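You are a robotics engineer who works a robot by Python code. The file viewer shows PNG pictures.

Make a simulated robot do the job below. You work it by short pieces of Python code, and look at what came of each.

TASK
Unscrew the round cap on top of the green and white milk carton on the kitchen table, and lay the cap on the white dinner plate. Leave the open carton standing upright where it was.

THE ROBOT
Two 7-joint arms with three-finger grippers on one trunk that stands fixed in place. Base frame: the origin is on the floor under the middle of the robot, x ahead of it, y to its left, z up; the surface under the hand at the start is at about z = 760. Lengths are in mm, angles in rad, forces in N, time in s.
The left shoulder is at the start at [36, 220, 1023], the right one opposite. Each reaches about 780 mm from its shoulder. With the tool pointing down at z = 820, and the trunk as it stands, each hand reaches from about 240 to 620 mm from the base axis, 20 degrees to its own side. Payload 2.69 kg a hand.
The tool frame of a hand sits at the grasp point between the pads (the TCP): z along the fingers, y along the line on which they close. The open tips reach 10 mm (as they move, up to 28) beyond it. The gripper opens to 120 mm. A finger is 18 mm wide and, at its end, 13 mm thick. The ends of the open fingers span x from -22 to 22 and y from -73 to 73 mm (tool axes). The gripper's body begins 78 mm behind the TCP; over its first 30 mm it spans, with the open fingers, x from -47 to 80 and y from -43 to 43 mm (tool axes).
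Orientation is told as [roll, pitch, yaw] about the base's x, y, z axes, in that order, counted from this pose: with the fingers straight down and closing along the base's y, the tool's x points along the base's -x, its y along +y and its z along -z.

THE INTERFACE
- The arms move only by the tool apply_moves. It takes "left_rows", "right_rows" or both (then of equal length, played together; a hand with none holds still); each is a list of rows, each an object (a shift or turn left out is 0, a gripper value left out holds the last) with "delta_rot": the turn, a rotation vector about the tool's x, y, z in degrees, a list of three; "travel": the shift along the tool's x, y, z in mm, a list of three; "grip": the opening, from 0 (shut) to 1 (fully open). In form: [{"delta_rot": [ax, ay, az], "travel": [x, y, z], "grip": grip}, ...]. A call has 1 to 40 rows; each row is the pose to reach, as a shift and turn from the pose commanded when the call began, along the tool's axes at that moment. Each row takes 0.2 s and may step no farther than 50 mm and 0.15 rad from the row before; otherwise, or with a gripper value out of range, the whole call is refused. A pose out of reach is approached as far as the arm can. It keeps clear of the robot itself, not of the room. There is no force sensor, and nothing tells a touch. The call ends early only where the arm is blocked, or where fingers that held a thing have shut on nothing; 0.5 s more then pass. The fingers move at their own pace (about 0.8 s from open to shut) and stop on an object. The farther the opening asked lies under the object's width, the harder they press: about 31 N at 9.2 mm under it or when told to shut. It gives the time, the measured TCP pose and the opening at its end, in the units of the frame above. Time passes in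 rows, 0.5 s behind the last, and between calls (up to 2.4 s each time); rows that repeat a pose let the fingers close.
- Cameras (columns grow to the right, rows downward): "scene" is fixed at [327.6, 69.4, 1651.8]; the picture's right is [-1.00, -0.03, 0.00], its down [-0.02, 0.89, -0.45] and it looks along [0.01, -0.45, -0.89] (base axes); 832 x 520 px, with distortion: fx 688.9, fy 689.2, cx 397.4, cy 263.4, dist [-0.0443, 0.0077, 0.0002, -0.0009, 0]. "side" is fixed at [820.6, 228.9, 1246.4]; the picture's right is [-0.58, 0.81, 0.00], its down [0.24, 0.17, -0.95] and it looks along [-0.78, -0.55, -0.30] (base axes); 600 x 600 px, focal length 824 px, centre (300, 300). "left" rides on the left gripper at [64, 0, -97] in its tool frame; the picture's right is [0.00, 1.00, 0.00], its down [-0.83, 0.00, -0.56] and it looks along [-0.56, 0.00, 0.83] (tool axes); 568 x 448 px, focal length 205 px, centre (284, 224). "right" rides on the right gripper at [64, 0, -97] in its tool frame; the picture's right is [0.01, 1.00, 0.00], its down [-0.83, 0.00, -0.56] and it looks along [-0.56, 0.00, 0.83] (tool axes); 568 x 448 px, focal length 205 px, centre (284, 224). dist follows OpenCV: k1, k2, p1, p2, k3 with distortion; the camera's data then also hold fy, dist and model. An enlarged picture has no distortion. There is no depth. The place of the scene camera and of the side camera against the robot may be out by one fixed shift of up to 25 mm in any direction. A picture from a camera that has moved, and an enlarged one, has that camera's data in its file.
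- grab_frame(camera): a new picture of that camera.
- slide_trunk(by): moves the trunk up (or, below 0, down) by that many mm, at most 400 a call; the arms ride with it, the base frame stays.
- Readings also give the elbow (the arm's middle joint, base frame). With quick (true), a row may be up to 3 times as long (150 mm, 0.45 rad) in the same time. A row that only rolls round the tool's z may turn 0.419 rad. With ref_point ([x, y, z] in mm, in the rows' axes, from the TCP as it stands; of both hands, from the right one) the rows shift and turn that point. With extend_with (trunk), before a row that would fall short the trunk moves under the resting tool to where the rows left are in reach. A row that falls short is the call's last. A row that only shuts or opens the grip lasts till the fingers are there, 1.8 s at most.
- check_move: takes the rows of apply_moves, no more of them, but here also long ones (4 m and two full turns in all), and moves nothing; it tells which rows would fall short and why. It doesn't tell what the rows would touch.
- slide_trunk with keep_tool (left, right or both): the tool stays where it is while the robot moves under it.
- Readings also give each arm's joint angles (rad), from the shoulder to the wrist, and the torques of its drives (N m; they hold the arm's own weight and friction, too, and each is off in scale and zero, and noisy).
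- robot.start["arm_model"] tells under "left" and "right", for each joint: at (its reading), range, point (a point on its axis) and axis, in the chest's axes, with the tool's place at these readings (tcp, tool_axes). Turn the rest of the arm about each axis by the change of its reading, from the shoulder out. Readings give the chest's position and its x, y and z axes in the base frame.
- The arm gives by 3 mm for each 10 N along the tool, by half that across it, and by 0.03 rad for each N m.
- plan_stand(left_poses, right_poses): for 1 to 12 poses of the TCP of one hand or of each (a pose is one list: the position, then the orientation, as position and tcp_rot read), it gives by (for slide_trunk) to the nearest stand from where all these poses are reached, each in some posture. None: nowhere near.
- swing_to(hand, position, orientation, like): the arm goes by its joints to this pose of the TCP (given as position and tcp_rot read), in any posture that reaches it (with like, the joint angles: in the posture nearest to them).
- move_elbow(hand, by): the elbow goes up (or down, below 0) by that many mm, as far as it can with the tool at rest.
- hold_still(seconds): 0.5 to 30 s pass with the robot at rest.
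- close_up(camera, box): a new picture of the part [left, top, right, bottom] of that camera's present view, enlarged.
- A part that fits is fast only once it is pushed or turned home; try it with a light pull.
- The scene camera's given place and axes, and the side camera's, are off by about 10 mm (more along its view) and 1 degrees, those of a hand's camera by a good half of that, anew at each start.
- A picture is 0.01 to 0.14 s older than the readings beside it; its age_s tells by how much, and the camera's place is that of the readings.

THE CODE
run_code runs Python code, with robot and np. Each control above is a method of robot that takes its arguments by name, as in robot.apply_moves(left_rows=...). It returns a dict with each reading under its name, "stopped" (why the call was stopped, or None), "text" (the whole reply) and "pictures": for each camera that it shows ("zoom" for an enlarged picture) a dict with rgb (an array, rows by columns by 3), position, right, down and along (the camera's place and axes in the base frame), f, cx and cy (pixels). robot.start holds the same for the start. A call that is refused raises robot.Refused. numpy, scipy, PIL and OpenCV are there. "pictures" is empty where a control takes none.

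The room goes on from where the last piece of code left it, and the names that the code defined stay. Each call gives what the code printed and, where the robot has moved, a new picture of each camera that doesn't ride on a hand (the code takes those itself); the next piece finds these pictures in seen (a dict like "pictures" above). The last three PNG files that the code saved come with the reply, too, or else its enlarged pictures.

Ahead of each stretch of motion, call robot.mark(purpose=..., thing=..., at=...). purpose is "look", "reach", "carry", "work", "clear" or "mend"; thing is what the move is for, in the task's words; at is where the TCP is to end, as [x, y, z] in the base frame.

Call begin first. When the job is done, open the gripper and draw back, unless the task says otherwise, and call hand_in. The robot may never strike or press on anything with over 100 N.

Request:
begin()

```text
The code runs in /workdir/runs/start0.
time_s: 0.0
left_position: [339.6, 50.3, 1139.3]
left_tcp_rot: [0.0, 0.001, 0.0]
left_gripper_width: 120.0
left_joint angles: [2.96, 0.22, 1.225, 1.278, -0.586, -1.824, 1.004]
left_joint torques: [9.91, 2.86, 2.56, -6.1, -0.14, 0.01, 0.09]
left_elbow: [188.1, 259.4, 1267.0]
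right_position: [344.3, -336.1, 1161.9]
right_tcp_rot: [-0.001, 0.0, -0.002]
right_gripper_width: 120.0
right_joint angles: [2.96, -0.332, -1.25, 1.255, 0.649, -1.936, -0.935]
right_joint torques: [10.13, -0.69, -3.46, -4.69, -0.04, -0.23, -0.07]
right_elbow: [186.2, -148.9, 1264.1]
trunk travel left (down, up): [-389.0, 49.0]
chest position: [17.5, -0.2, 1030.3]
chest axes: [[0.9417, -0.0004, -0.3366], [0.0004, 1.0, 0.0], [0.3366, -0.0001, 0.9417]]
at 0 s; pictures: scene, side
```

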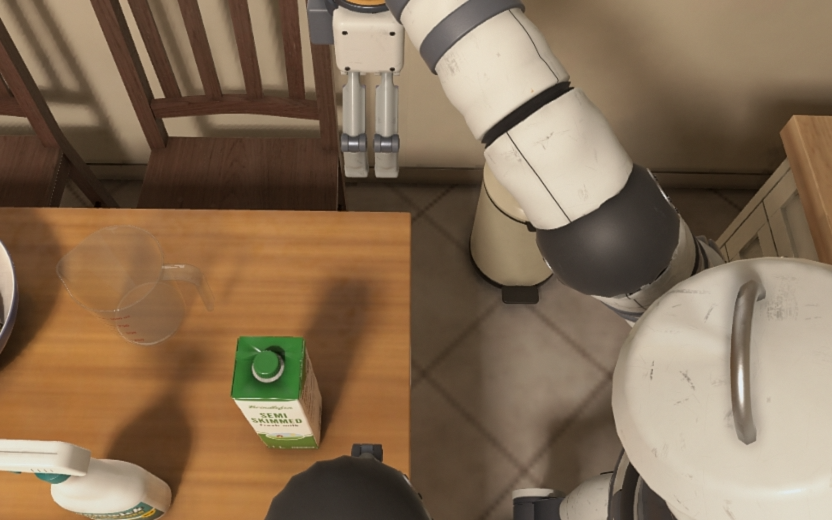

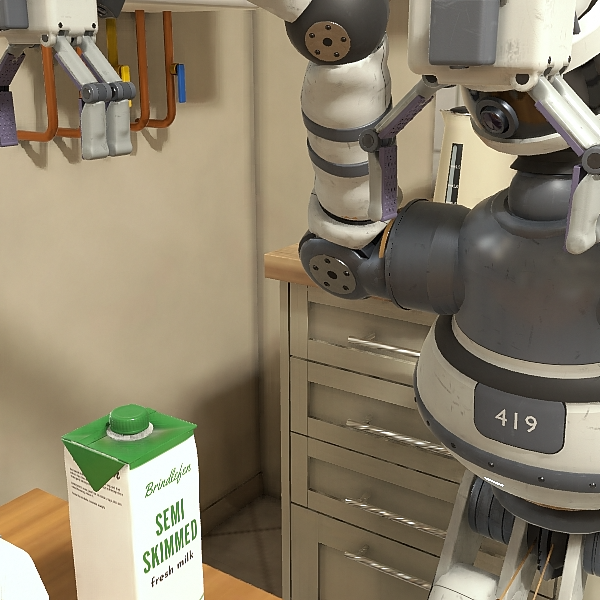

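```python
from PIL import Image
import json
print(robot.start.keys())
print(robot.start['text'])
print(json.dumps(robot.start['arm_model'],default=lambda o:np.array(o).tolist()))
pics={}
for c in ['left','right']:
    r=robot.grab_frame(camera=c); p=r['pictures'][c]; pics[c]=p
    print({k:v for k,v in p.items() if k!='rgb'})
    Image.fromarray(p['rgb']).resize((1136,896),Image.LANCZOS).save(c+'.png')
```

```text
dict_keys(['stopped', 'text', 'time_s', 'left_position', 'left_tcp_rot', 'left_gripper_width', 'left_joint angles', 'left_joint torques', 'left_elbow', 'right_position', 'right_tcp_rot', 'right_gripper_width', 'right_joint angles', 'right_joint torques', 'right_elbow', 'trunk travel left (down, up)', 'chest position', 'chest axes', 'pictures', 'arm_model'])
time_s: 0.0
left_position: [339.6, 50.3, 1139.3]
left_tcp_rot: [0.0, 0.001, 0.0]
left_gripper_width: 120.0
left_joint angles: [2.96, 0.22, 1.225, 1.278, -0.586, -1.824, 1.004]
left_joint torques: [9.91, 2.86, 2.56, -6.1, -0.14, 0.01, 0.09]
left_elbow: [188.1, 259.4, 1267.0]
right_position: [344.3, -336.1, 1161.9]
right_tcp_rot: [-0.001, 0.0, -0.002]
right_gripper_width: 120.0
right_joint angles: [2.96, -0.332, -1.25, 1.255, 0.649, -1.936, -0.935]
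right_joint torques: [10.13, -0.69, -3.46, -4.69, -0.04, -0.23, -0.07]
right_elbow: [186.2, -148.9, 1264.1]
trunk travel left (down, up): [-389.0, 49.0]
chest position: [17.5, -0.2, 1030.3]
chest axes: [[0.9417, -0.0004, -0.3366], [0.0004, 1.0, 0.0], [0.3366, -0.0001, 0.9417]]
{"left": {"at": [2.96008, 0.21939, 1.22487, 1.27845, -0.58608, -1.823, 1.00391], "range": [[-1.15192, 2.96706], [-0.40143, 2.56563], [-2.56563, 2.56563], [0.03491, 2.51327], [-2.86234, 2.86234], [-2.00713, 2.00713], [-3.00197, 3.00197]], "point": [[20.0, 154.2, 0.0], [20.0, 220.2, 0.0], [35.4, 239.2, 83.9], [81.8, 257.6, 283.5], [118.5, 200.8, 343.7], [192.6, 51.5, 418.8], [211.1, 51.5, 367.1]], "axis": [[0.0, -1.0, 0.0], [-0.9836, 0.0, 0.1806], [-0.1762, -0.2177, -0.96], [0.9119, 0.331, -0.2425], [-0.4056, 0.8165, -0.4109], [-0.794, -0.5374, -0.284], [-0.3372, 0.0006, 0.9414]], "slides": [false, false, false, false, false, false, false], "tcp": [266.9, 51.4, 211.4], "tool_axes": [[-0.9414, -0.0005, -0.3372], [-0.0003, 1.0, -0.0008], [0.3372, -0.0006, -0.9414]]}, "right": {"at": [2.96043, -0.33126, -1.24966, 1.25437, 0.64891, -1.93644, -0.93497], "range": [[-1.15192, 2.96706], [-0.40143, 2.56563], [-2.56563, 2.56563], [0.03491, 2.51327], [-2.86234, 2.86234], [-2.00713, 2.00713], [-3.00197, 3.00197]], "point": [[20.0, -154.2, 0.0], [20.0, -220.2, 0.0], [34.9, -191.8, 81.3], [80.0, -150.9, 277.8], [115.9, -198.9, 345.8], [189.2, -336.3, 441.5], [207.7, -336.3, 389.7]], "axis": [[0.0, -1.0, 0.0], [0.9836, 0.0, -0.1803], [0.1705, 0.3253, 0.9301], [0.9148, 0.2985, -0.272], [0.401, -0.7515, 0.5239], [-0.7579, -0.5934, -0.271], [0.3372, -0.0007, -0.9414]], "slides": [false, false, false, false, false, false, false], "tcp": [263.5, -336.4, 234.0], "tool_axes": [[-0.9414, 0.0005, -0.3372], [0.0007, 1.0, -0.0005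], [0.3372, -0.0007, -0.9414]]}}
{'position': array([ 275.7,   51.5, 1236. ]), 'right': array([ 6.1e-03,  1.0e+00, -6.0e-04]), 'down': array([ 0.831 , -0.0047,  0.5563]), 'along': array([ 0.5563, -0.0038, -0.831 ]), 'f': 204.6, 'cx': 284.0, 'cy': 224.0, 'age_s': 0.055}
{'position': array([ 280.8, -337.2, 1257.7]), 'right': array([-0.0031,  1.    , -0.0016]), 'down': array([0.8298, 0.0034, 0.5581]), 'along': array([ 5.582e-01,  4.000e-04, -8.298e-01]), 'f': 204.6, 'cx': 284.0, 'cy': 224.0, 'age_s': 0.044}
at 0 s; pictures: left.png, right.png
```

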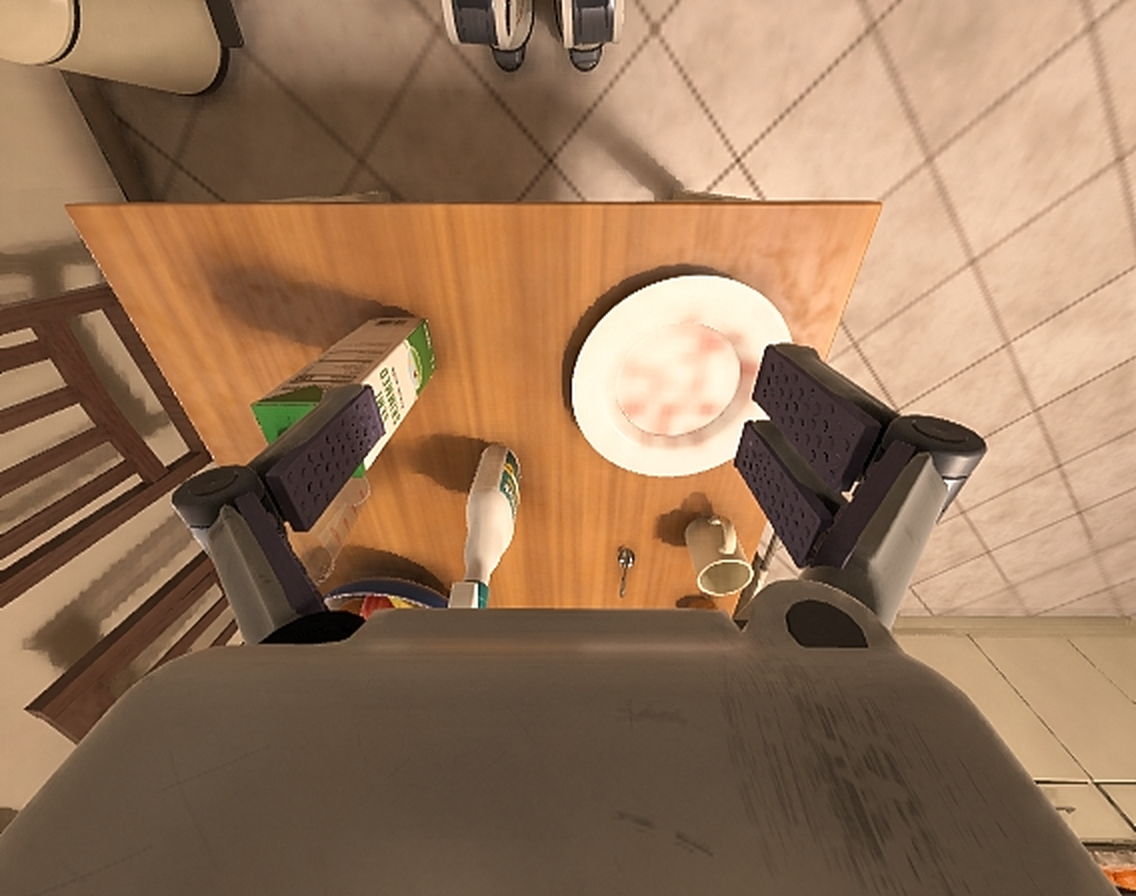

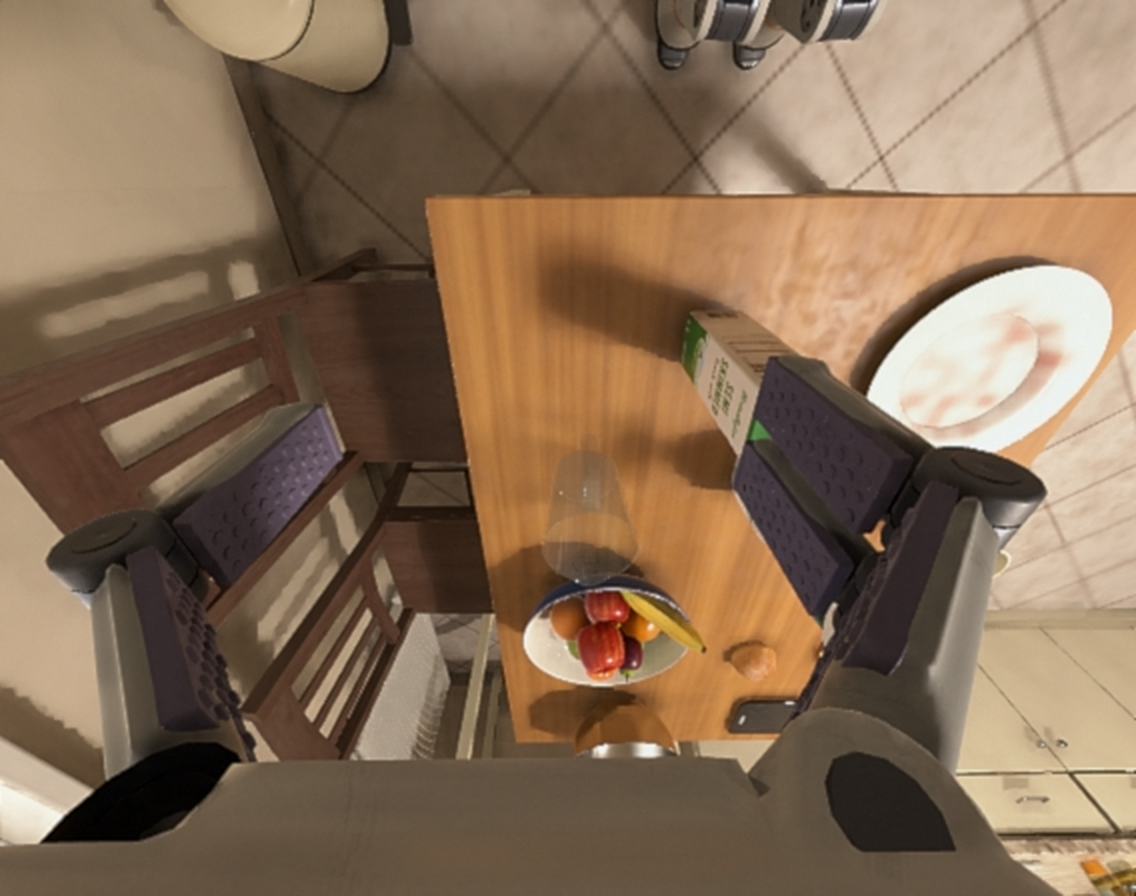

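```python
Z={}
def zoom(cam,box,name):
    r=robot.close_up(camera=cam,box=box); p=r['pictures']['zoom']; Z[name]=p
    print(name,p['rgb'].shape,{k:v for k,v in p.items() if k!='rgb'})
    Image.fromarray(p['rgb']).save(name+'.png'); return p
zoom('scene',[205,320,345,460],'sc1')
zoom('side',[50,380,210,540],'sd1')
zoom('side',[0,360,240,600],'sd2')
for c in ['scene','side']:
    print({k:v for k,v in robot.start['pictures'][c].items() if k!='rgb'})
```

```text
sc1 (518, 832, 3) {'position': array([ 327.6,   69.4, 1651.8]), 'right': array([-0.9997, -0.025 ,  0.    ]), 'down': array([-0.0224,  0.8946, -0.4463]), 'along': array([ 0.0112, -0.4461, -0.8949]), 'f': 2530.4, 'cx': 867.6, 'cy': -208.0, 'age_s': 0.077}
sd1 (600, 600, 3) {'position': array([ 820.6,  228.9, 1246.4]), 'right': array([-0.5799,  0.8147,  0.    ]), 'down': array([ 0.2418,  0.1721, -0.955 ]), 'along': array([-0.778 , -0.5538, -0.2967]), 'f': 3090.9, 'cx': 937.5, 'cy': -300.0, 'age_s': 0.091}
sd2 (600, 600, 3) {'position': array([ 820.6,  228.9, 1246.4]), 'right': array([-0.5799,  0.8147,  0.    ]), 'down': array([ 0.2418,  0.1721, -0.955 ]), 'along': array([-0.778 , -0.5538, -0.2967]), 'f': 2060.6, 'cx': 750.0, 'cy': -150.0, 'age_s': 0.091}
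{'position': array([ 327.6,   69.4, 1651.8]), 'right': array([-0.9997, -0.025 ,  0.    ]), 'down': array([-0.0224,  0.8946, -0.4463]), 'along': array([ 0.0112, -0.4461, -0.8949]), 'f': 688.9, 'cx': 397.4, 'cy': 263.4, 'fy': 689.2, 'dist': array([-0.0443,  0.0077,  0.0002, -0.0009,  0.    ]), 'model': 'radial', 'age_s': 0.077}
{'position': array([ 820.6,  228.9, 1246.4]), 'right': array([-0.5799,  0.8147,  0.    ]), 'down': array([ 0.2418,  0.1721, -0.955 ]), 'along': array([-0.778 , -0.5538, -0.2967]), 'f': 824.2, 'cx': 300.0, 'cy': 300.0, 'age_s': 0.091}
at 0 s; pictures: sc1.png, sd1.png, sd2.png
```

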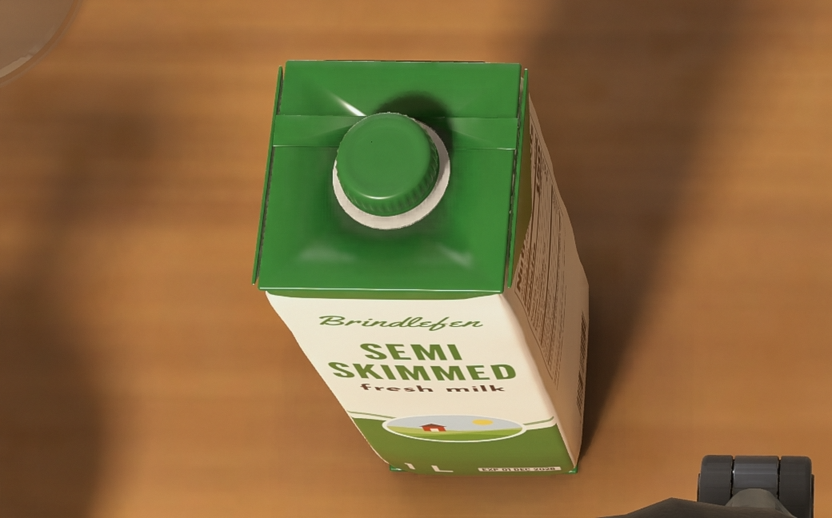

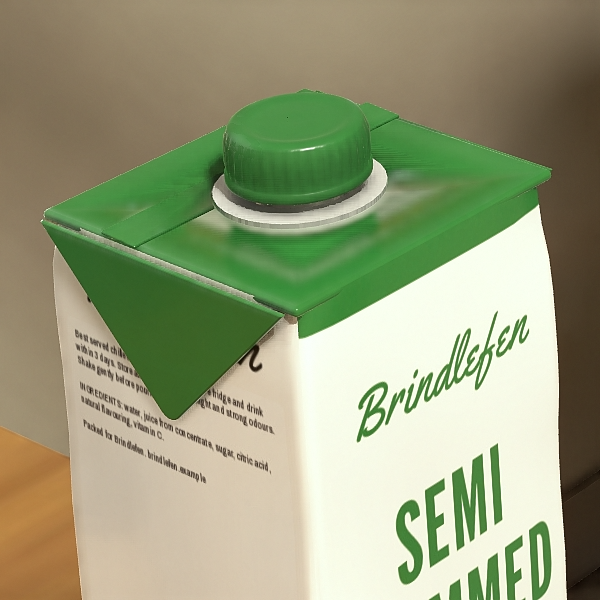

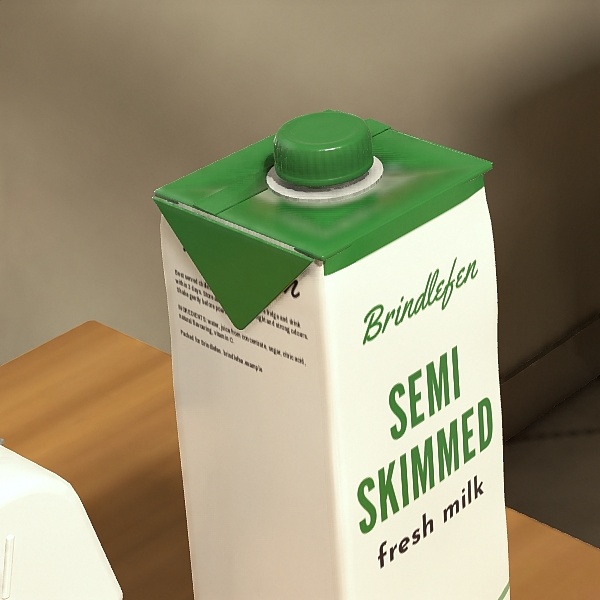

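```python
import cv2
def ray(p,u,v):
    if 'dist' in p:
        K=np.array([[p['f'],0,p['cx']],[0,p['fy'],p['cy']],[0,0,1]])
        x,y=cv2.undistortPoints(np.array([[[u,v]]],float),K,np.array(p['dist'])).ravel()
    else: x=(u-p['cx'])/p['f']; y=(v-p['cy'])/p['f']
    d=p['along']+x*p['right']+y*p['down']; return np.array(p['position'],float),d/np.linalg.norm(d)
def tri(*rs):
    A=np.zeros((3,3));b=np.zeros(3)
    for o,d in rs:
        M=np.eye(3)-np.outer(d,d);A+=M;b+=M@o
    X=np.linalg.solve(A,b)
    return X.round(1),[round(float(np.linalg.norm(np.cross(X-o,d))),1) for o,d in rs]
def onz(r,z):
    o,d=r; return (o+d*(z-o[2])/d[2]).round(1)
def proj(p,X):
    d=np.array(X,float)-p['position']; z=d@p['along']
    return np.array([p['cx']+p['f']*(d@p['right'])/z,p['cy']+p['f']*(d@p['down'])/z]).T
sc,sd=Z['sc1'],Z['sd1']
for n,a,b in [('cap',(384,155),(293,117)),('+x+y',(258,289),(298,311)),('-x+y',(505,292),(551,170)),('+x-y',(285,61),(45,212)),('-x-y',(521,64),(308,89))]:
    print(n,tri(ray(sc,*a),ray(sd,*b)))
L,R=pics['left'],pics['right']
S=robot.start['pictures']['scene'];D=robot.start['pictures']['side']
print('table corner',tri(ray(L,33,102),ray(R,213,99),ray(S,411,213),ray(D,37,489)))
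print('table corner',tri(ray(L,33,102),ray(R,213,99)), tri(ray(S,411,213),ray(D,37,489)))
for z in [750,760]:
  print('base',onz(ray(sc,577,473),z),onz(ray(sc,390,471),z),onz(ray(L,428/2,319/2),z),onz(ray(L,376/2,318/2),z),onz(ray(R,690/2,312/2),z),onz(ray(R,738/2,311/2),z))
print('plate',[onz(ray(L,u/2,v/2),775) for u,v in [(571,395),(700,275),(660,476),(678,378)]])
print('plate',[onz(ray(R,u/2,v/2),765) for u,v in [(970,370)]], tri(ray(L,678/2,378/2),ray(R,970/2,370/2)))
print('spray',onz(ray(L,250,225),760),onz(ray(S,165,500),760))
print('jug',onz(ray(S,150,315),760),onz(ray(R,293,240),760))
zoom('scene',[300,0,440,190],'sc2')
zoom('side',[0,0,180,180],'sd3')
zoom('side',[350,30,600,280],'sd4')
```

```text
cap (array([ 468.7, -150.5, 1007. ]), [11.1, 11.1])
+x+y (array([ 500.7, -116.9,  993.1]), [10.8, 10.8])
-x+y (array([ 435.1, -118.9,  992.4]), [11.6, 11.6])
+x-y (array([ 501.9, -180.6,  993. ]), [10.3, 10.3])
-x-y (array([ 436.4, -182.4,  992.2]), [10.8, 10.8])
table corner (array([ 309.6, -483.4,  747.3]), [16.9, 8.3, 17.2, 21.9])
table corner (array([ 302.3, -498.8,  715.3]), [2.7, 2.7]) (array([ 327.9, -462.1,  775.8]), [12.1, 12.1])
base [ 434.2 -110.5  750. ] [ 499.9 -109.5  750. ] [ 416.9 -114.9  750. ] [ 415.3 -176.   750. ] [ 421.5 -188.5  750. ] [ 420.1 -130.2  750. ]
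base [ 433.  -108.5  760. ] [ 498.  -107.5  760. ] [ 414.  -111.5  760. ] [ 412.5 -171.3  760. ] [ 418.7 -191.5  760. ] [ 417.3 -134.3  760. ]
plate [array([504.8,  53.6, 775. ]), array([365.2, 190.2, 775. ]), array([632.9, 179.8, 775. ]), array([482.6, 183.8, 775. ])]
plate [array([489.4, 178.8, 765. ])] (array([493.1, 190. , 754. ]), [0.9, 0.9])
spray [597.2 -46.2 760. ] [619.6 -39.1 760. ]
jug [ 683.3 -285.8  760. ] [ 675.1 -308.9  760. ]
sc2 (518, 832, 3) {'position': array([ 327.6,   69.4, 1651.8]), 'right': array([-0.9997, -0.025 ,  0.    ]), 'down': array([-0.0224,  0.8946, -0.4463]), 'along': array([ 0.0112, -0.4461, -0.8949]), 'f': 1862.6, 'cx': 490.3, 'cy': 716.9, 'age_s': 0.077}
sd3 (600, 600, 3) {'position': array([ 820.6,  228.9, 1246.4]), 'right': array([-0.5799,  0.8147,  0.    ]), 'down': array([ 0.2418,  0.1721, -0.955 ]), 'along': array([-0.778 , -0.5538, -0.2967]), 'f': 2747.5, 'cx': 1000.0, 'cy': 1000.0, 'age_s': 0.091}
sd4 (600, 600, 3) {'position': array([ 820.6,  228.9, 1246.4]), 'right': array([-0.5799,  0.8147,  0.    ]), 'down': array([ 0.2418,  0.1721, -0.955 ]), 'along': array([-0.778 , -0.5538, -0.2967]), 'f': 1978.2, 'cx': -120.0, 'cy': 648.0, 'age_s': 0.091}
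at 0 s; pictures: sc2.png, sd3.png, sd4.png
```

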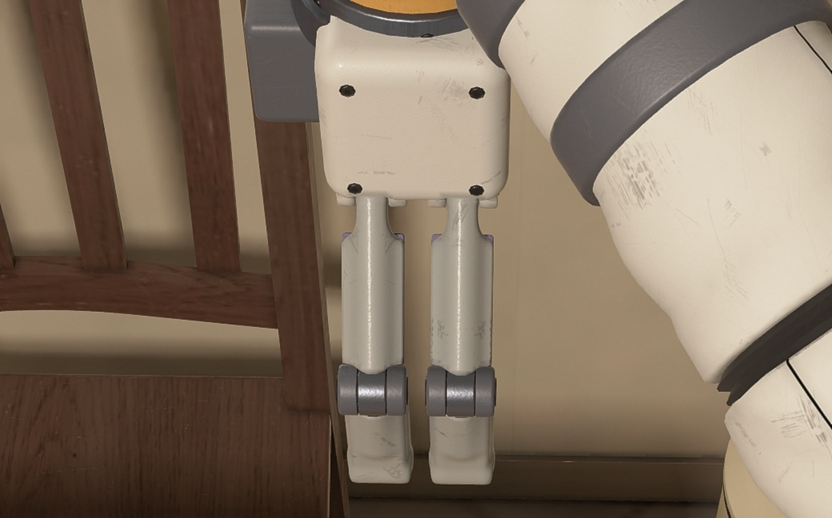

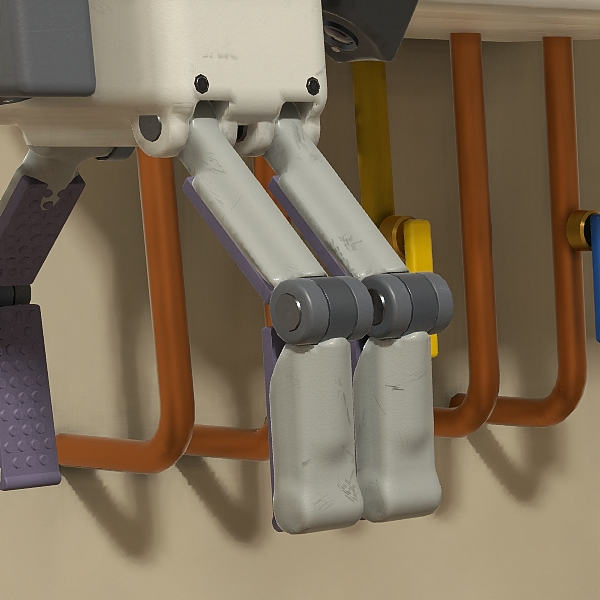

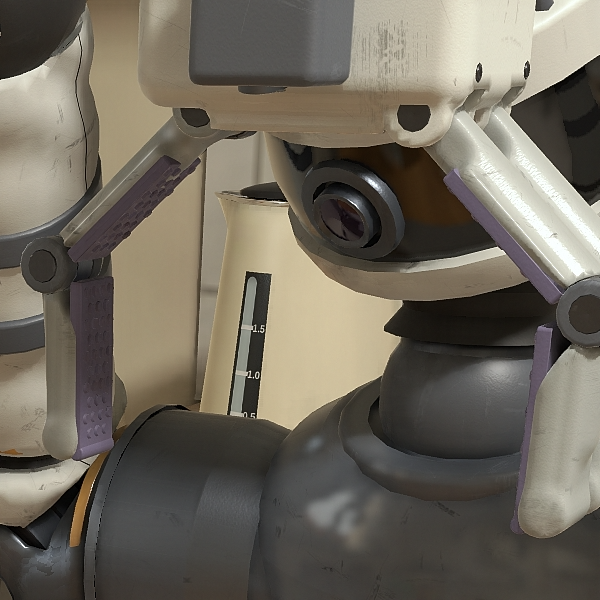

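```python
zoom('left',[110,140,270,280],'l1')
zoom('left',[270,120,460,300],'l2')
zoom('right',[320,140,480,320],'r1')
```

```text
l1 (448, 568, 3) {'position': array([ 275.7,   51.5, 1236. ]), 'right': array([ 6.1e-03,  1.0e+00, -6.0e-04]), 'down': array([ 0.831 , -0.0047,  0.5563]), 'along': array([ 0.5563, -0.0038, -0.831 ]), 'f': 654.6, 'cx': 584.8, 'cy': 268.8, 'age_s': 0.055}
l2 (448, 568, 3) {'position': array([ 275.7,   51.5, 1236. ]), 'right': array([ 6.1e-03,  1.0e+00, -6.0e-04]), 'down': array([ 0.831 , -0.0047,  0.5563]), 'along': array([ 0.5563, -0.0038, -0.831 ]), 'f': 509.2, 'cx': 82.4, 'cy': 258.8, 'age_s': 0.055}
r1 (448, 568, 3) {'position': array([ 280.8, -337.2, 1257.7]), 'right': array([-0.0031,  1.    , -0.0016]), 'down': array([0.8298, 0.0034, 0.5581]), 'along': array([ 5.582e-01,  4.000e-04, -8.298e-01]), 'f': 509.2, 'cx': -4.7, 'cy': 209.1, 'age_s': 0.044}
at 0 s; pictures: l1.png, l2.png, r1.png
```

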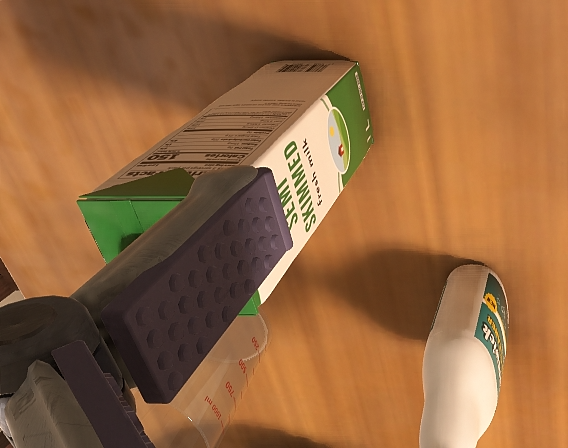

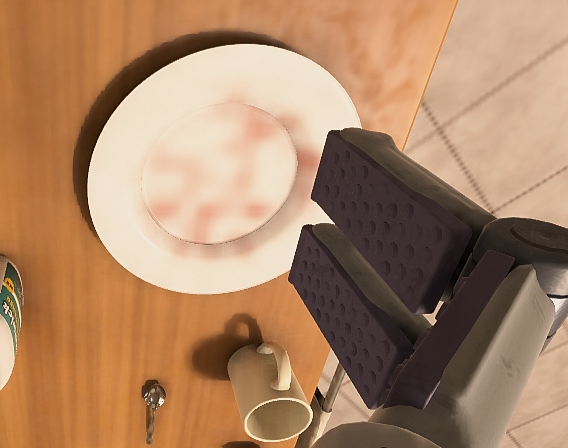

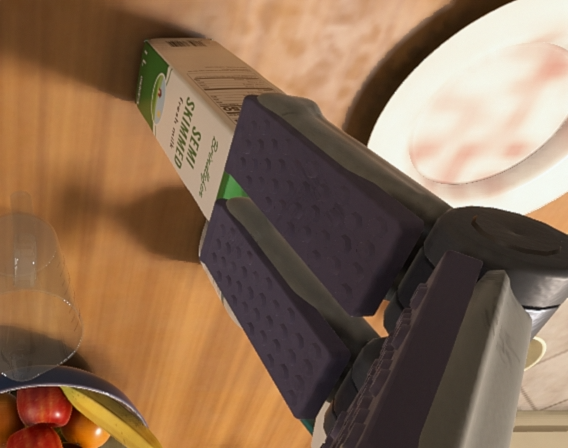

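```python
zoom('right',[70,80,270,300],'r2')
zoom('left',[10,80,130,175],'l3')
zoom('scene',[40,190,430,370],'sc3')
```

```text
r2 (448, 568, 3) {'position': array([ 280.8, -337.2, 1257.7]), 'right': array([-0.0031,  1.    , -0.0016]), 'down': array([0.8298, 0.0034, 0.5581]), 'along': array([ 5.582e-01,  4.000e-04, -8.298e-01]), 'f': 416.6, 'cx': 516.1, 'cy': 293.2, 'age_s': 0.044}
l3 (448, 568, 3) {'position': array([ 275.7,   51.5, 1236. ]), 'right': array([ 6.1e-03,  1.0e+00, -6.0e-04]), 'down': array([ 0.831 , -0.0047,  0.5563]), 'along': array([ 0.5563, -0.0038, -0.831 ]), 'f': 964.7, 'cx': 1293.2, 'cy': 679.1, 'age_s': 0.055}
sc3 (518, 832, 3) {'position': array([ 327.6,   69.4, 1651.8]), 'right': array([-0.9997, -0.025 ,  0.    ]), 'down': array([-0.0224,  0.8946, -0.4463]), 'along': array([ 0.0112, -0.4461, -0.8949]), 'f': 1454.6, 'cx': 762.9, 'cy': 223.7, 'age_s': 0.077}
at 0 s; pictures: r2.png, l3.png, sc3.png
```

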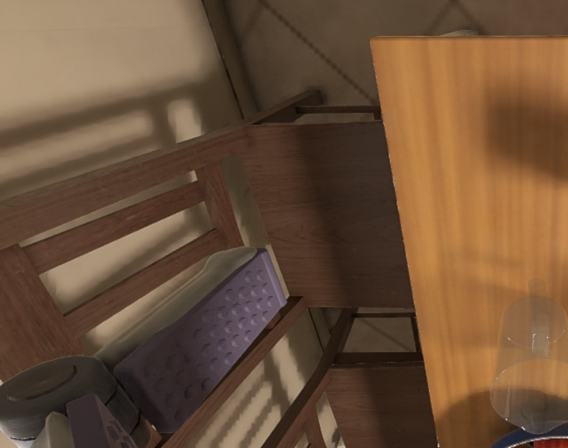

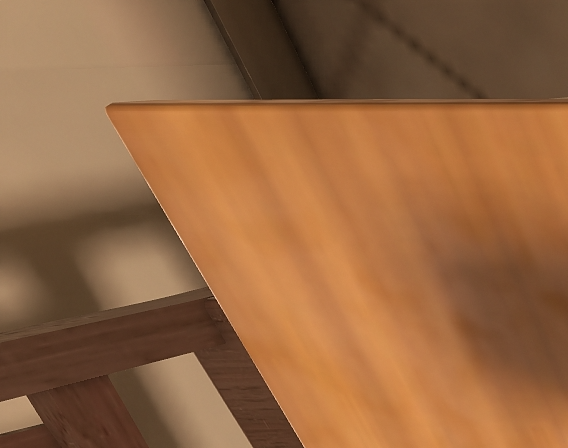

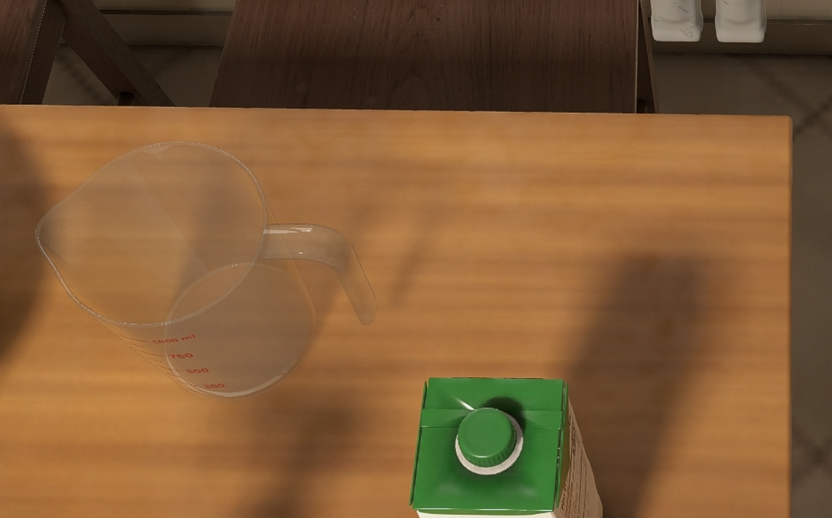

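```python
from scipy.spatial.transform import Rotation as Rot, Slerp
from scipy.optimize import least_squares
R0=np.diag([-1.,1,-1])
def rpy2R(r): return Rot.from_euler('xyz',r).as_matrix()@R0
def R2rpy(M): return Rot.from_matrix(M@R0.T).as_euler('xyz')
def corr(p,c):
    q=dict(p); A=np.array([p['right'],p['down'],p['along']]).T
    q['position']=p['position']+A@c[:3]
    B=A@Rot.from_rotvec(np.radians(c[3:6])).as_matrix()
    q['right'],q['down'],q['along']=B.T; return q
st=robot.start
def tool(r,h,v): return np.array(r[h+'_position'])+rpy2R(r[h+'_tcp_rot'])@np.array(v,float)
Z['S']=S;Z['D']=D;Z['L']=L;Z['R']=R
camof=lambda n:'scene' if n.startswith('sc') or n=='S' else 'side' if n.startswith('sd') or n=='D' else 'left' if n[0] in 'lL' else 'right'
known=[('l1',(271,168),tool(st,'left',[9,-60,10])),('l1',(293,246),tool(st,'left',[-9,-60,10])),
('l2',(329,131),tool(st,'left',[22,60,10])),('l2',(311,197),tool(st,'left',[4,60,10])),('l2',(303,225),tool(st,'left',[-4,60,10])),('l2',(288,279),tool(st,'left',[-22,60,10])),
('r1',(246,96),tool(st,'right',[22,60,10])),('r1',(225,168),tool(st,'right',[4,60,10])),('r1',(216,200),tool(st,'right',[-4,60,10])),('r1',(200,258),tool(st,'right',[-22,60,10])),
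('r2',(267,250),tool(st,'right',[9,-60,10])),('r2',(287,302),tool(st,'right',[-9,-60,10])),
('sd3',(60,483),tool(st,'right',[9,-60,10])),('sd3',(274,531),tool(st,'right',[-22,60,10])),
('sd4',(83,459),tool(st,'left',[-9,-60,10])),('sd4',(113,453),tool(st,'left',[9,-60,10])),('sd4',(512,531),tool(st,'left',[-22,60,10])),
('sc2',(380,484),tool(st,'right',[-13,71,8])),('sc2',(462,485),tool(st,'right',[13,71,8]))]
free={'cap':[('sc1',(384,155)),('sd1',(293,117))],
'pp':[('sc1',(258,289)),('sd1',(298,311))],'mp':[('sc1',(505,292)),('sd1',(551,170))],
'pm':[('sc1',(285,61)),('sd1',(45,212))],'mm':[('sc1',(521,64)),('sd1',(308,89)),('l1',(78,200))],
'bmp':[('sc1',(577,473)),('l1',(358,62))],'bpp':[('sc1',(390,471)),('l1',(374,143))],
'bmm':[('r1',(144,40)),('l1',(268,61))],
'tc':[('sc3',(792,117)),('l3',(106,106)),('r2',(371,39)),('sd2',(91,320))],
'plate':[('L',(339,189)),('R',(485,185))]}
cams=['scene','side','left','right']
def solve():
    names=list(free)
    X0=np.array([tri(*[ray(Z[n],*uv) for n,uv in free[k]])[0] for k in names])
    def res(x):
        C={c:x[6*i:6*i+6] for i,c in enumerate(cams)}; X=dict(zip(names,x[24:].reshape(-1,3))); o=[]
        for c in cams: o+=list(C[c]/(np.array([15,15,20,1,1,1]) if c in('scene','side') else np.array([5,5,9,.6,.6,.6])))
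        for n,uv,P in known:
            p=corr(Z[n],C[camof(n)]); s=np.hypot(1.5,0.8*p['f']/np.linalg.norm(P-p['position']))
            o+=list((proj(p,P)-uv)/s)
        for k in names:
            for n,uv in free[k]: o+=list((proj(corr(Z[n],C[camof(n)]),X[k])-uv)/2.)
        for k in ['bmp','bpp','bmm']: o.append((X[k][2]-X['tc'][2])/1.5)
        o.append((X['tc'][2]-760)/8)
        for k in ['pp','mp','pm']: o.append((X[k][2]-X['mm'][2])/.7)
        for a,b in [('bmp','mp'),('bpp','pp'),('bmm','mm')]: o+=list((X[a][:2]-X[b][:2])/1.5)
        return np.array(o)
    s=least_squares(res,np.r_[np.zeros(24),X0.ravel()],loss='soft_l1')
    sig=np.sqrt(np.diag(np.linalg.inv(s.jac.T@s.jac)))
    C={c:s.x[6*i:6*i+6] for i,c in enumerate(cams)}; X=dict(zip(names,s.x[24:].reshape(-1,3)))
    print('cost',s.cost,np.abs(s.fun).max(),np.abs(s.fun).argmax())
    for c in C: print(c,C[c].round(2))
    for i,k in enumerate(X): print(k,X[k].round(1),sig[24+3*i:27+3*i].round(1))
    return C,X
C,X=solve()
cz=lambda n:corr(Z[n],C[camof(n)])
zt=X['tc'][2]
print('jug base',onz(ray(cz('sc3'),240,330),zt),'handle',[onz(ray(cz('sc3'),368,320),z) for z in (780,820)],onz(ray(cz('sc3'),345,240),880))
print('spray',onz(ray(cz('l1'),470,268),zt),tri(ray(cz('S'),52,477),ray(cz('L'),241,297)),tri(ray(cz('S'),88,460),ray(cz('L'),233,291)))
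```

```text
cost 9.206502144551632 1.577833528493073 18
scene [4.72 4.03 4.33 0.71 0.8  0.41]
side [ 1.463e+01  6.970e+00 -1.070e+00 -1.000e-02  9.800e-01  2.600e-01]
left [ 1.47  5.9  -9.06 -0.07 -0.25 -0.33]
right [ 7.89 -0.27  4.91  0.42  0.28  0.65]
cap [ 449.7 -152.   996. ] [1.1 1.1 1. ]
pp [ 482.4 -118.7  980.9] [1.2 1.2 1.1]
mp [ 416.4 -118.9  981.1] [1.2 1.  1. ]
pm [ 482.6 -183.8  981.2] [1.1 1.3 1.1]
mm [ 416.5 -183.5  981.1] [1. 1. 1.]
bmp [ 417.3 -118.7  760.4] [1.7 1.4 2.9]
bpp [ 482.  -118.5  760.2] [1.8 1.5 2.9]
bmm [ 416.7 -184.2  760.9] [1.6 1.6 2.9]
tc [ 300.8 -470.5  760.3] [2.  2.6 2.6]
plate [490.6 187.5 767.5] [ 6.1  7.4 11.5]
jug base [ 663.3 -300.3  760.3] handle [array([ 574.5, -300.3,  780. ]), array([ 562.9, -283.2,  820. ])] [ 565.9 -308.2  880. ]
spray [601.4 -54.7 760.3] (array([648.2, -41.5, 971.7]), [0.7, 0.7]) (array([611.7, -53.3, 984.5]), [1.9, 1.9])
at 0 s; pictures: none, as the robot has not moved
```

```python
def Rside(dirdeg,t,camup):
    a=np.radians(dirdeg);t=np.radians(t)
    h=np.array([np.cos(a),np.sin(a),0]); z=h*np.cos(t)+np.array([0,0,-np.sin(t)])
    x=(h*np.sin(t)+np.array([0,0,np.cos(t)]))*(1 if camup else -1)
    return np.array([x,np.cross(z,x),z]).T
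def P(p,M): return [float(v) for v in list(p)+list(R2rpy(M))]
def ps(**k):
    try: print(robot.plan_stand(**k)['text'])
    except robot.Refused as e: print('ref',e)
print('left cap'); ps(left_poses=[[450,-152,1013,0,0,0],[450,-152,1045,0,0,0]])
ps(left_poses=[[450,-152,1013,0,0,0]])
print('right cap'); ps(right_poses=[[450,-152,1013,0,0,0],[450,-152,1060,0,0,0]])
print('right plate'); ps(right_poses=[[490,187,797,0,0,0]]); ps(right_poses=[[465,160,797,0,0,0]]);ps(right_poses=[[450,150,797,0,0,0]])
ps(right_poses=[[475,170,797,0,0,0],[450,-152,1013,0,0,0],[450,-152,1060,0,0,0]])
for t in (0,20,35):
  for cu in (0,1):
    print('left hold',t,cu); ps(left_poses=[P([450,-146,885],Rside(-90,t,cu))])
```

```text
left cap
by: None
by: None
right cap
by: 0.0
right plate
by: None
by: None
by: None
by: None
left hold 0 0
code7:18: UserWarning: Gimbal lock detected. Setting third angle to zero since it is not possible to uniquely determine all angles.
  print('left hold',t,cu); ps(left_poses=[P([450,-146,885],Rside(-90,t,cu))])
by: -100.0
left hold 0 1
by: -100.0
left hold 20 0
by: 0.0
left hold 20 1
by: 0.0
left hold 35 0
by: 0.0
left hold 35 1
by: 0.0
at 0 s; pictures: scene, side
```

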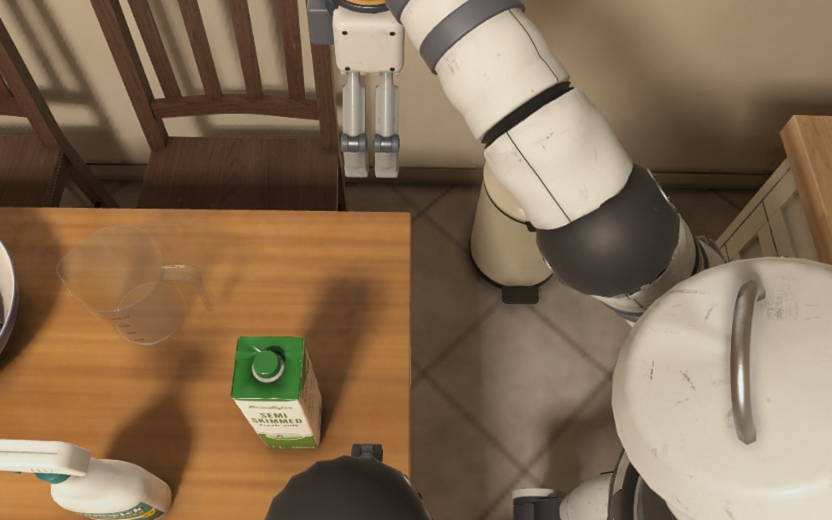

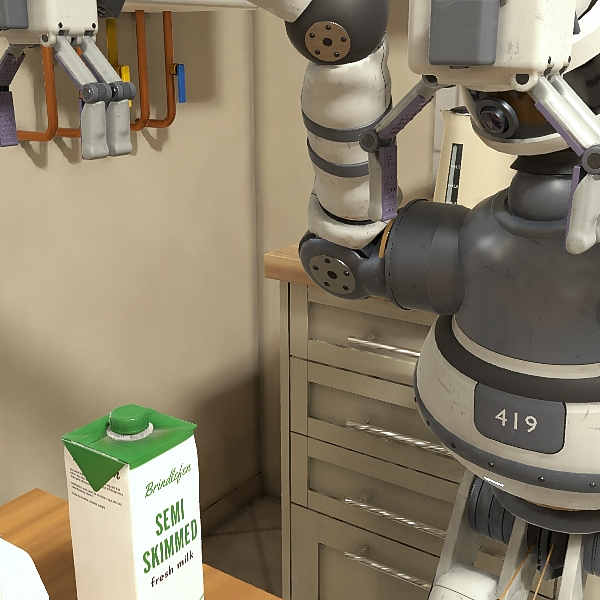

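```python
import warnings; warnings.filterwarnings('ignore')
def Rz(d): return Rot.from_euler('z',d,degrees=True).as_matrix()
def lean(deg,az=42):
    a=np.radians(az); ax=np.array([np.sin(a),-np.cos(a),0]); return Rot.from_rotvec(ax*np.radians(deg)).as_matrix()
print(lean(20)@R0[:,2])
for p in ([490,187,797],[470,168,797],[455,155,797]):
  for d in (10,15,20,25,30):
    print(p,d,end=' '); ps(right_poses=[P(p,lean(d)@Rz(42)@R0)])
cmd={h:(np.array(st[h+'_position'],float),rpy2R(st[h+'_tcp_rot'])) for h in('left','right')}
def rows(h,path):
    p0,M0=cmd[h]; o=[]
    for p,M,g in path:
        r={'travel':[float(v) for v in M0.T@(np.array(p)-p0)],'delta_rot':[float(v) for v in np.degrees(Rot.from_matrix(M0.T@M).as_rotvec())]}
        if g is not None: r['grip']=float(np.clip(g/120,0,1))
        o.append(r)
    return o
def chk(**k):
    try: print(robot.check_move(**{h+'_rows':rows(h,v) for h,v in k.items()})['text'])
    except robot.Refused as e: print('ref',e)
def go(**k):
    global last
    last=robot.apply_moves(**{h+'_rows':rows(h,v) for h,v in k.items()})
    for h,v in k.items(): cmd[h]=(np.array(v[-1][0],float),v[-1][1])
    print(last['text']); print('stopped',last['stopped']); return last
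def ease(n,a=.25):
    t=np.arange(1,n+1)/n; v=1/(1-a)
    return np.where(t<a,v*t*t/(2*a),np.where(t>1-a,1-v*(1-t)**2/(2*a),v*(t-a/2)))
def bez(pts,s):
    pts=[np.array(p,float) for p in pts]
    while len(pts)>1: pts=[a+(b-a)*s for a,b in zip(pts,pts[1:])]
    return pts[0]
def sl(A,B,s): return A@Rot.from_rotvec(Rot.from_matrix(A.T@B).as_rotvec()*s).as_matrix()
ML=Rside(-90,30,0)
n=22
lp=[(bez([cmd['left'][0],[430,20,990],[449.5,-65,925]],s),sl(cmd['left'][1],ML,s),120) for s in ease(n)]
chk(left=lp); chk(left=lp+[([449.5,-146,890],ML,120)])
for yaw in (-200,-215,-230,-245):
    rp=[(bez([cmd['right'][0],[445,-165,1140],[449.7,-152,1050]],s),Rz(yaw*s)@R0,120-72*s) for s in ease(36)]
    print(yaw);chk(right=rp)
```

```text
[ 0.2541705   0.22885615 -0.93969262]
[490, 187, 797] 10 by: None
[490, 187, 797] 15 by: None
[490, 187, 797] 20 by: None
[490, 187, 797] 25 by: 0.0
[490, 187, 797] 30 by: 0.0
[470, 168, 797] 10 by: None
[470, 168, 797] 15 by: None
[470, 168, 797] 20 by: 0.0
[470, 168, 797] 25 by: 0.0
[470, 168, 797] 30 by: None
[455, 155, 797] 10 by: None
[455, 155, 797] 15 by: 0.0
[455, 155, 797] 20 by: 0.0
[455, 155, 797] 25 by: 0.0
[455, 155, 797] 30 by: 0.0
every row is in reach
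every row is in reach
-200
right hand would fall short: row 12, 13, 14, 15, 16, 17, 18, 19, 20, 21, 22, 23, 24, 25, 26, 27, 28, 29, 30, 31, 32, 33, 34, 35, 36 (row 12: joint 1, 2 at its end (1 is at the shoulder); short by 12.0 mm and 0.122 rad; another posture of the arm reaches the last pose; with extend_with the robot looks for a place from which the rows are in reach)
-215
right hand would fall short: row 12, 13, 14, 15, 16, 17, 18, 19, 20, 21, 22, 23, 24, 25, 26, 27, 28, 29, 30, 31, 32, 33, 34, 35, 36 (row 12: joint 1, 2 at its end (1 is at the shoulder); short by 12.0 mm and 0.14 rad; another posture of the arm reaches the last pose; with extend_with the robot looks for a place from which the rows are in reach)
-230
right hand would fall short: row 12, 13, 14, 15, 16, 17, 18, 19, 20, 21, 22, 23, 24, 25, 26, 27, 28, 29, 30, 31, 32, 33, 34, 35, 36 (row 12: joint 1, 2 at its end (1 is at the shoulder); short by 12.0 mm and 0.157 rad; another posture of the arm reaches the last pose; with extend_with the robot looks for a place from which the rows are in reach)
-245
right hand would fall short: row 11, 12, 13, 14, 15, 16, 17, 18, 19, 20, 21, 22, 23, 24, 25, 26, 27, 28, 29, 30, 31, 32, 33, 34, 35, 36 (row 11: joint 1, 2 at its end (1 is at the shoulder); short by 4.0 mm and 0.035 rad; another posture of the arm reaches the last pose; with extend_with the robot looks for a place from which the rows are in reach)
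at 0 s; pictures: scene, side
```

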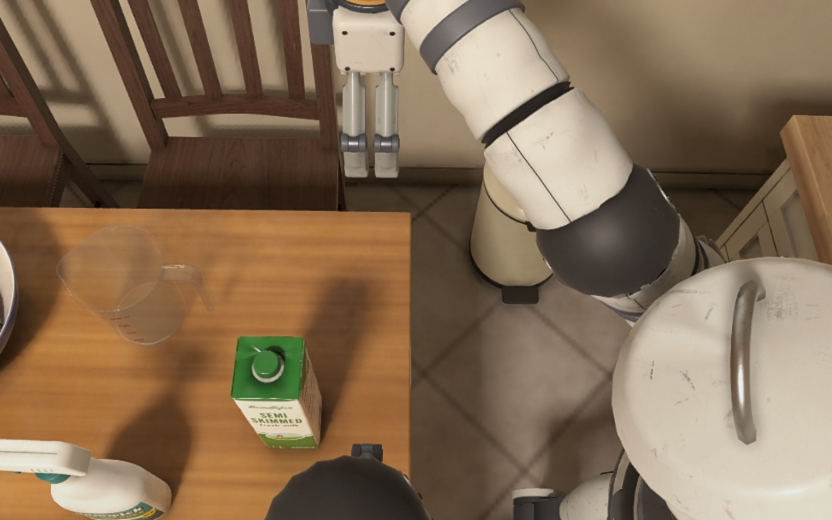

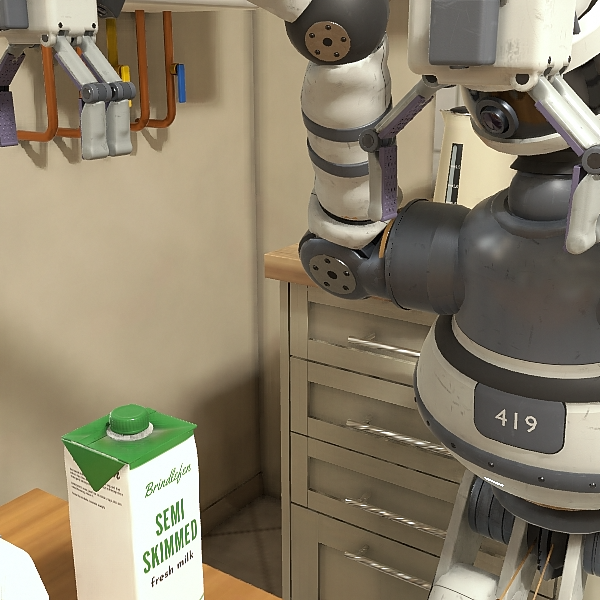

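```python
AM=st['arm_model']
chest=(np.array(st['chest position']),np.array(st['chest axes']).T)
def fk(h,q,full=False):
    m=AM[h]; Rm=np.eye(3); t=np.zeros(3); pts=[]
    for i in range(7):
        a=np.array(m['axis'][i]);a=a/np.linalg.norm(a);p=np.array(m['point'][i])
        pts.append(chest[0]+chest[1]@(Rm@p+t))
        Ri=Rot.from_rotvec(a*(q[i]-m['at'][i])).as_matrix()
        t=t+Rm@(p-Ri@p); Rm=Rm@Ri
    p=chest[0]+chest[1]@(Rm@np.array(m['tcp'])+t); M=chest[1]@Rm@np.array(m['tool_axes']).T
    return (p,M,np.array(pts)) if full else (p,M)
for h in('left','right'):
    p,M,pts=fk(h,st[h+'_joint angles'],True);print(p.round(1),M.round(2).tolist(),pts[3].round())
def ik(h,p,M,q0,w=0.02):
    rg=np.array(AM[h]['range'])
    def f(q):
        a,B=fk(h,q); return np.r_[(a-p),200*Rot.from_matrix(B.T@M).as_rotvec(),w*(q-q0)]
    s=least_squares(f,np.clip(q0,rg[:,0]+1e-3,rg[:,1]-1e-3),bounds=(rg[:,0],rg[:,1]),max_nfev=60)
    return s.x,np.linalg.norm(s.fun[:6])
def sols(h,p,M,n=40):
    rg=np.array(AM[h]['range']);rs=np.random.RandomState(0);o=[]
    for i in range(n):
        q,e=ik(h,np.array(p,float),M,rs.uniform(rg[:,0],rg[:,1]))
        if e<.5: o.append((np.minimum(q-rg[:,0],rg[:,1]-q)[:6].min(),q,fk(h,q,True)[2][3]))
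    for m,q,e in sorted(o,key=lambda a:a[2][2]): print(round(m,2),q.round(2),e.round())
print('cap');sols('right',[450,-152,1030],R0)
print('plate');sols('right',[465,163,797],lean(17)@R0)
```

```text
[ 340.    51.4 1139.7] [[-1.0, -0.0, 0.0], [-0.0, 1.0, -0.0], [-0.0, -0.0, -1.0]] [ 190.  258. 1270.]
[ 344.3 -336.7 1161.8] [[-1.0, 0.0, 0.0], [0.0, 1.0, -0.0], [-0.0, -0.0, -1.0]] [ 186. -151. 1265.]
cap
0.0 [ 2.3   0.48  1.77  1.32  1.83  2.01 -2.2 ] [ 286. -330. 1130.]
0.0 [ 2.3   0.48  1.77  1.32 -1.31 -2.01  0.94] [ 286. -330. 1130.]
0.06 [ 2.36  0.49  1.66  1.32 -1.24 -1.95  0.92] [ 279. -332. 1143.]
0.07 [ 2.38  0.49  1.64  1.32  1.92  1.93 -2.23] [ 277. -332. 1146.]
0.11 [ 2.42  0.49  1.56  1.32  1.96  1.9  -2.24] [ 273. -332. 1154.]
0.16 [ 2.47  0.49  1.48  1.32  2.01  1.85 -2.26] [ 267. -332. 1164.]
0.19 [ 2.51  0.48  1.41  1.32 -1.08 -1.81  0.86] [ 262. -331. 1173.]
0.2 [ 2.53  0.48  1.38  1.32 -1.07 -1.8   0.85] [ 261. -330. 1175.]
0.29 [ 2.63  0.46  1.22  1.32 -0.96 -1.72  0.8 ] [ 250. -325. 1194.]
0.3 [ 2.64  0.45  1.18  1.32  2.2   1.7  -2.35] [ 247. -323. 1198.]
0.13 [ 2.84  0.33  0.81  1.32  2.48  1.54 -2.51] [ 221. -296. 1237.]
0.13 [ 2.84  0.33  0.81  1.32 -0.66 -1.54  0.63] [ 221. -296. 1237.]
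plate
0.0 [ 1.4  -0.4   2.34  1.07  0.5   1.73 -2.14] [272. -88. 913.]
0.11 [ 1.56 -0.29  2.06  1.07 -2.31 -1.61  1.15] [ 295. -112.  941.]
0.14 [ 1.62 -0.27  1.96  1.07  0.95  1.55 -1.94] [ 302. -119.  954.]
0.18 [ 1.85 -0.22  1.61  1.07  1.33  1.33 -1.84] [ 314. -130. 1007.]
0.18 [ 1.88 -0.22  1.56  1.07 -1.76 -1.3   1.31] [ 314. -130. 1014.]
0.18 [ 1.89 -0.22  1.54  1.07  1.4   1.29 -1.83] [ 314. -130. 1016.]
0.18 [ 1.91 -0.22  1.52  1.07 -1.71 -1.27  1.31] [ 314. -130. 1021.]
0.18 [ 1.94 -0.22  1.47  1.07 -1.67 -1.24  1.32] [ 314. -129. 1027.]
0.16 [ 2.04 -0.24  1.31  1.07  1.66  1.13 -1.82] [ 311. -125. 1052.]
0.15 [ 2.09 -0.25  1.24  1.07  1.74  1.08 -1.83] [ 309. -122. 1062.]
0.13 [ 2.14 -0.27  1.16  1.07 -1.3  -1.02  1.3 ] [ 305. -117. 1074.]
0.12 [ 2.17 -0.29  1.1   1.07  1.91  0.99 -1.86] [ 303. -114. 1081.]
0.06 [ 2.27 -0.34  0.94  1.07  2.13  0.88 -1.92] [ 292. -101. 1101.]
0.0 [ 2.34 -0.4   0.81  1.07 -0.79 -0.81  1.14] [ 281.  -88. 1114.]
at 0 s; pictures: none, as the robot has not moved
```

```python
n=24
def sm(x): x=np.clip(x,0,1); return x
S_=ease(n); Sr=np.r_[ease(18),np.ones(n-18)]
lp=[(bez([cmd['left'][0],[425,45,1030],[449.5,-25,960],[449.5,-146,890]],s),sl(cmd['left'][1],ML,r),120 if i<n-3 else 94) for i,(s,r) in enumerate(zip(S_,Sr))]
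# finish the sideways alignment before the tips reach the carton
lp=[(np.array([339.6+(449.5-339.6)*r,p[1],p[2]]),M,g) for (p,M,g),r in zip(lp,Sr)]
for (p,M,g),r in list(zip(lp,Sr))[12:]: print(p.round(),round(r,2))
c=robot.check_move(left_rows=rows('left',lp))['text'];print(c)
assert 'every row' in c and lp[17][0][1]>-100
robot.mark(purpose='reach',thing='milk carton',at=[449.5,-146,890])
go(left=lp)
p=robot.grab_frame(camera='left')['pictures']['left'];Z['l4']=p;Image.fromarray(p['rgb']).resize((1136,896),Image.LANCZOS).save('l4.png')
zoom('scene',[190,320,370,480],'sc4');zoom('side',[20,360,260,600],'sd5')
```

```text
[427. -16. 987.] 0.8
[435. -29. 974.] 0.87
[441. -43. 961.] 0.93
[446. -57. 949.] 0.97
[449. -73. 937.] 0.99
[450. -90. 925.] 1.0
[ 450. -106.  914.] 1.0
[ 450. -120.  906.] 1.0
[ 450. -131.  899.] 1.0
[ 450. -139.  894.] 1.0
[ 450. -144.  891.] 1.0
[ 450. -146.  890.] 1.0
every row is in reach
time_s: 5.2
left_position: [451.6, -145.1, 890.4]
left_tcp_rot: [0.001, -1.043, -1.574]
left_gripper_width: 93.9
left_joint angles: [1.813, 0.311, 1.63, 1.487, -1.093, -0.667, -0.681]
left_joint torques: [15.2, -0.07, 6.86, -0.76, 0.36, 1.07, 0.05]
left_elbow: [320.3, 283.3, 996.3]
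right_position: [344.2, -336.2, 1161.9]
right_tcp_rot: [-0.003, 0.0, -0.002]
right_gripper_width: 120.0
right_joint angles: [2.958, -0.332, -1.248, 1.257, 0.649, -1.934, -0.935]
right_joint torques: [10.6, -0.66, -3.27, -4.35, -0.07, -0.27, -0.12]
right_elbow: [186.2, -148.9, 1264.1]
left joints allow a turn about the tool's z of: [2.443, -5.236]
trunk travel left (down, up): [-389.0, 49.0]
chest position: [17.7, -1.2, 1030.0]
chest axes: [[0.9424, 0.0, -0.3344], [0.0, 1.0, 0.0001], [0.3344, -0.0001, 0.9424]]
stopped None
sc4 (518, 832, 3) {'position': array([ 327.6,   69.4, 1651.8]), 'right': array([-0.9997, -0.025 ,  0.    ]), 'down': array([-0.0224,  0.8946, -0.4463]), 'along': array([ 0.0112, -0.4461, -0.8949]), 'f': 2211.4, 'cx': 795.0, 'cy': -181.8, 'age_s': 0.08}
sd5 (600, 600, 3) {'position': array([ 820.6,  228.9, 1246.4]), 'right': array([-0.5799,  0.8147,  0.    ]), 'down': array([ 0.2418,  0.1721, -0.955 ]), 'along': array([-0.778 , -0.5538, -0.2967]), 'f': 2060.6, 'cx': 700.0, 'cy': -150.0, 'age_s': 0.094}
at 5 s; pictures: scene, side, l4.png, sc4.png, sd5.png
```

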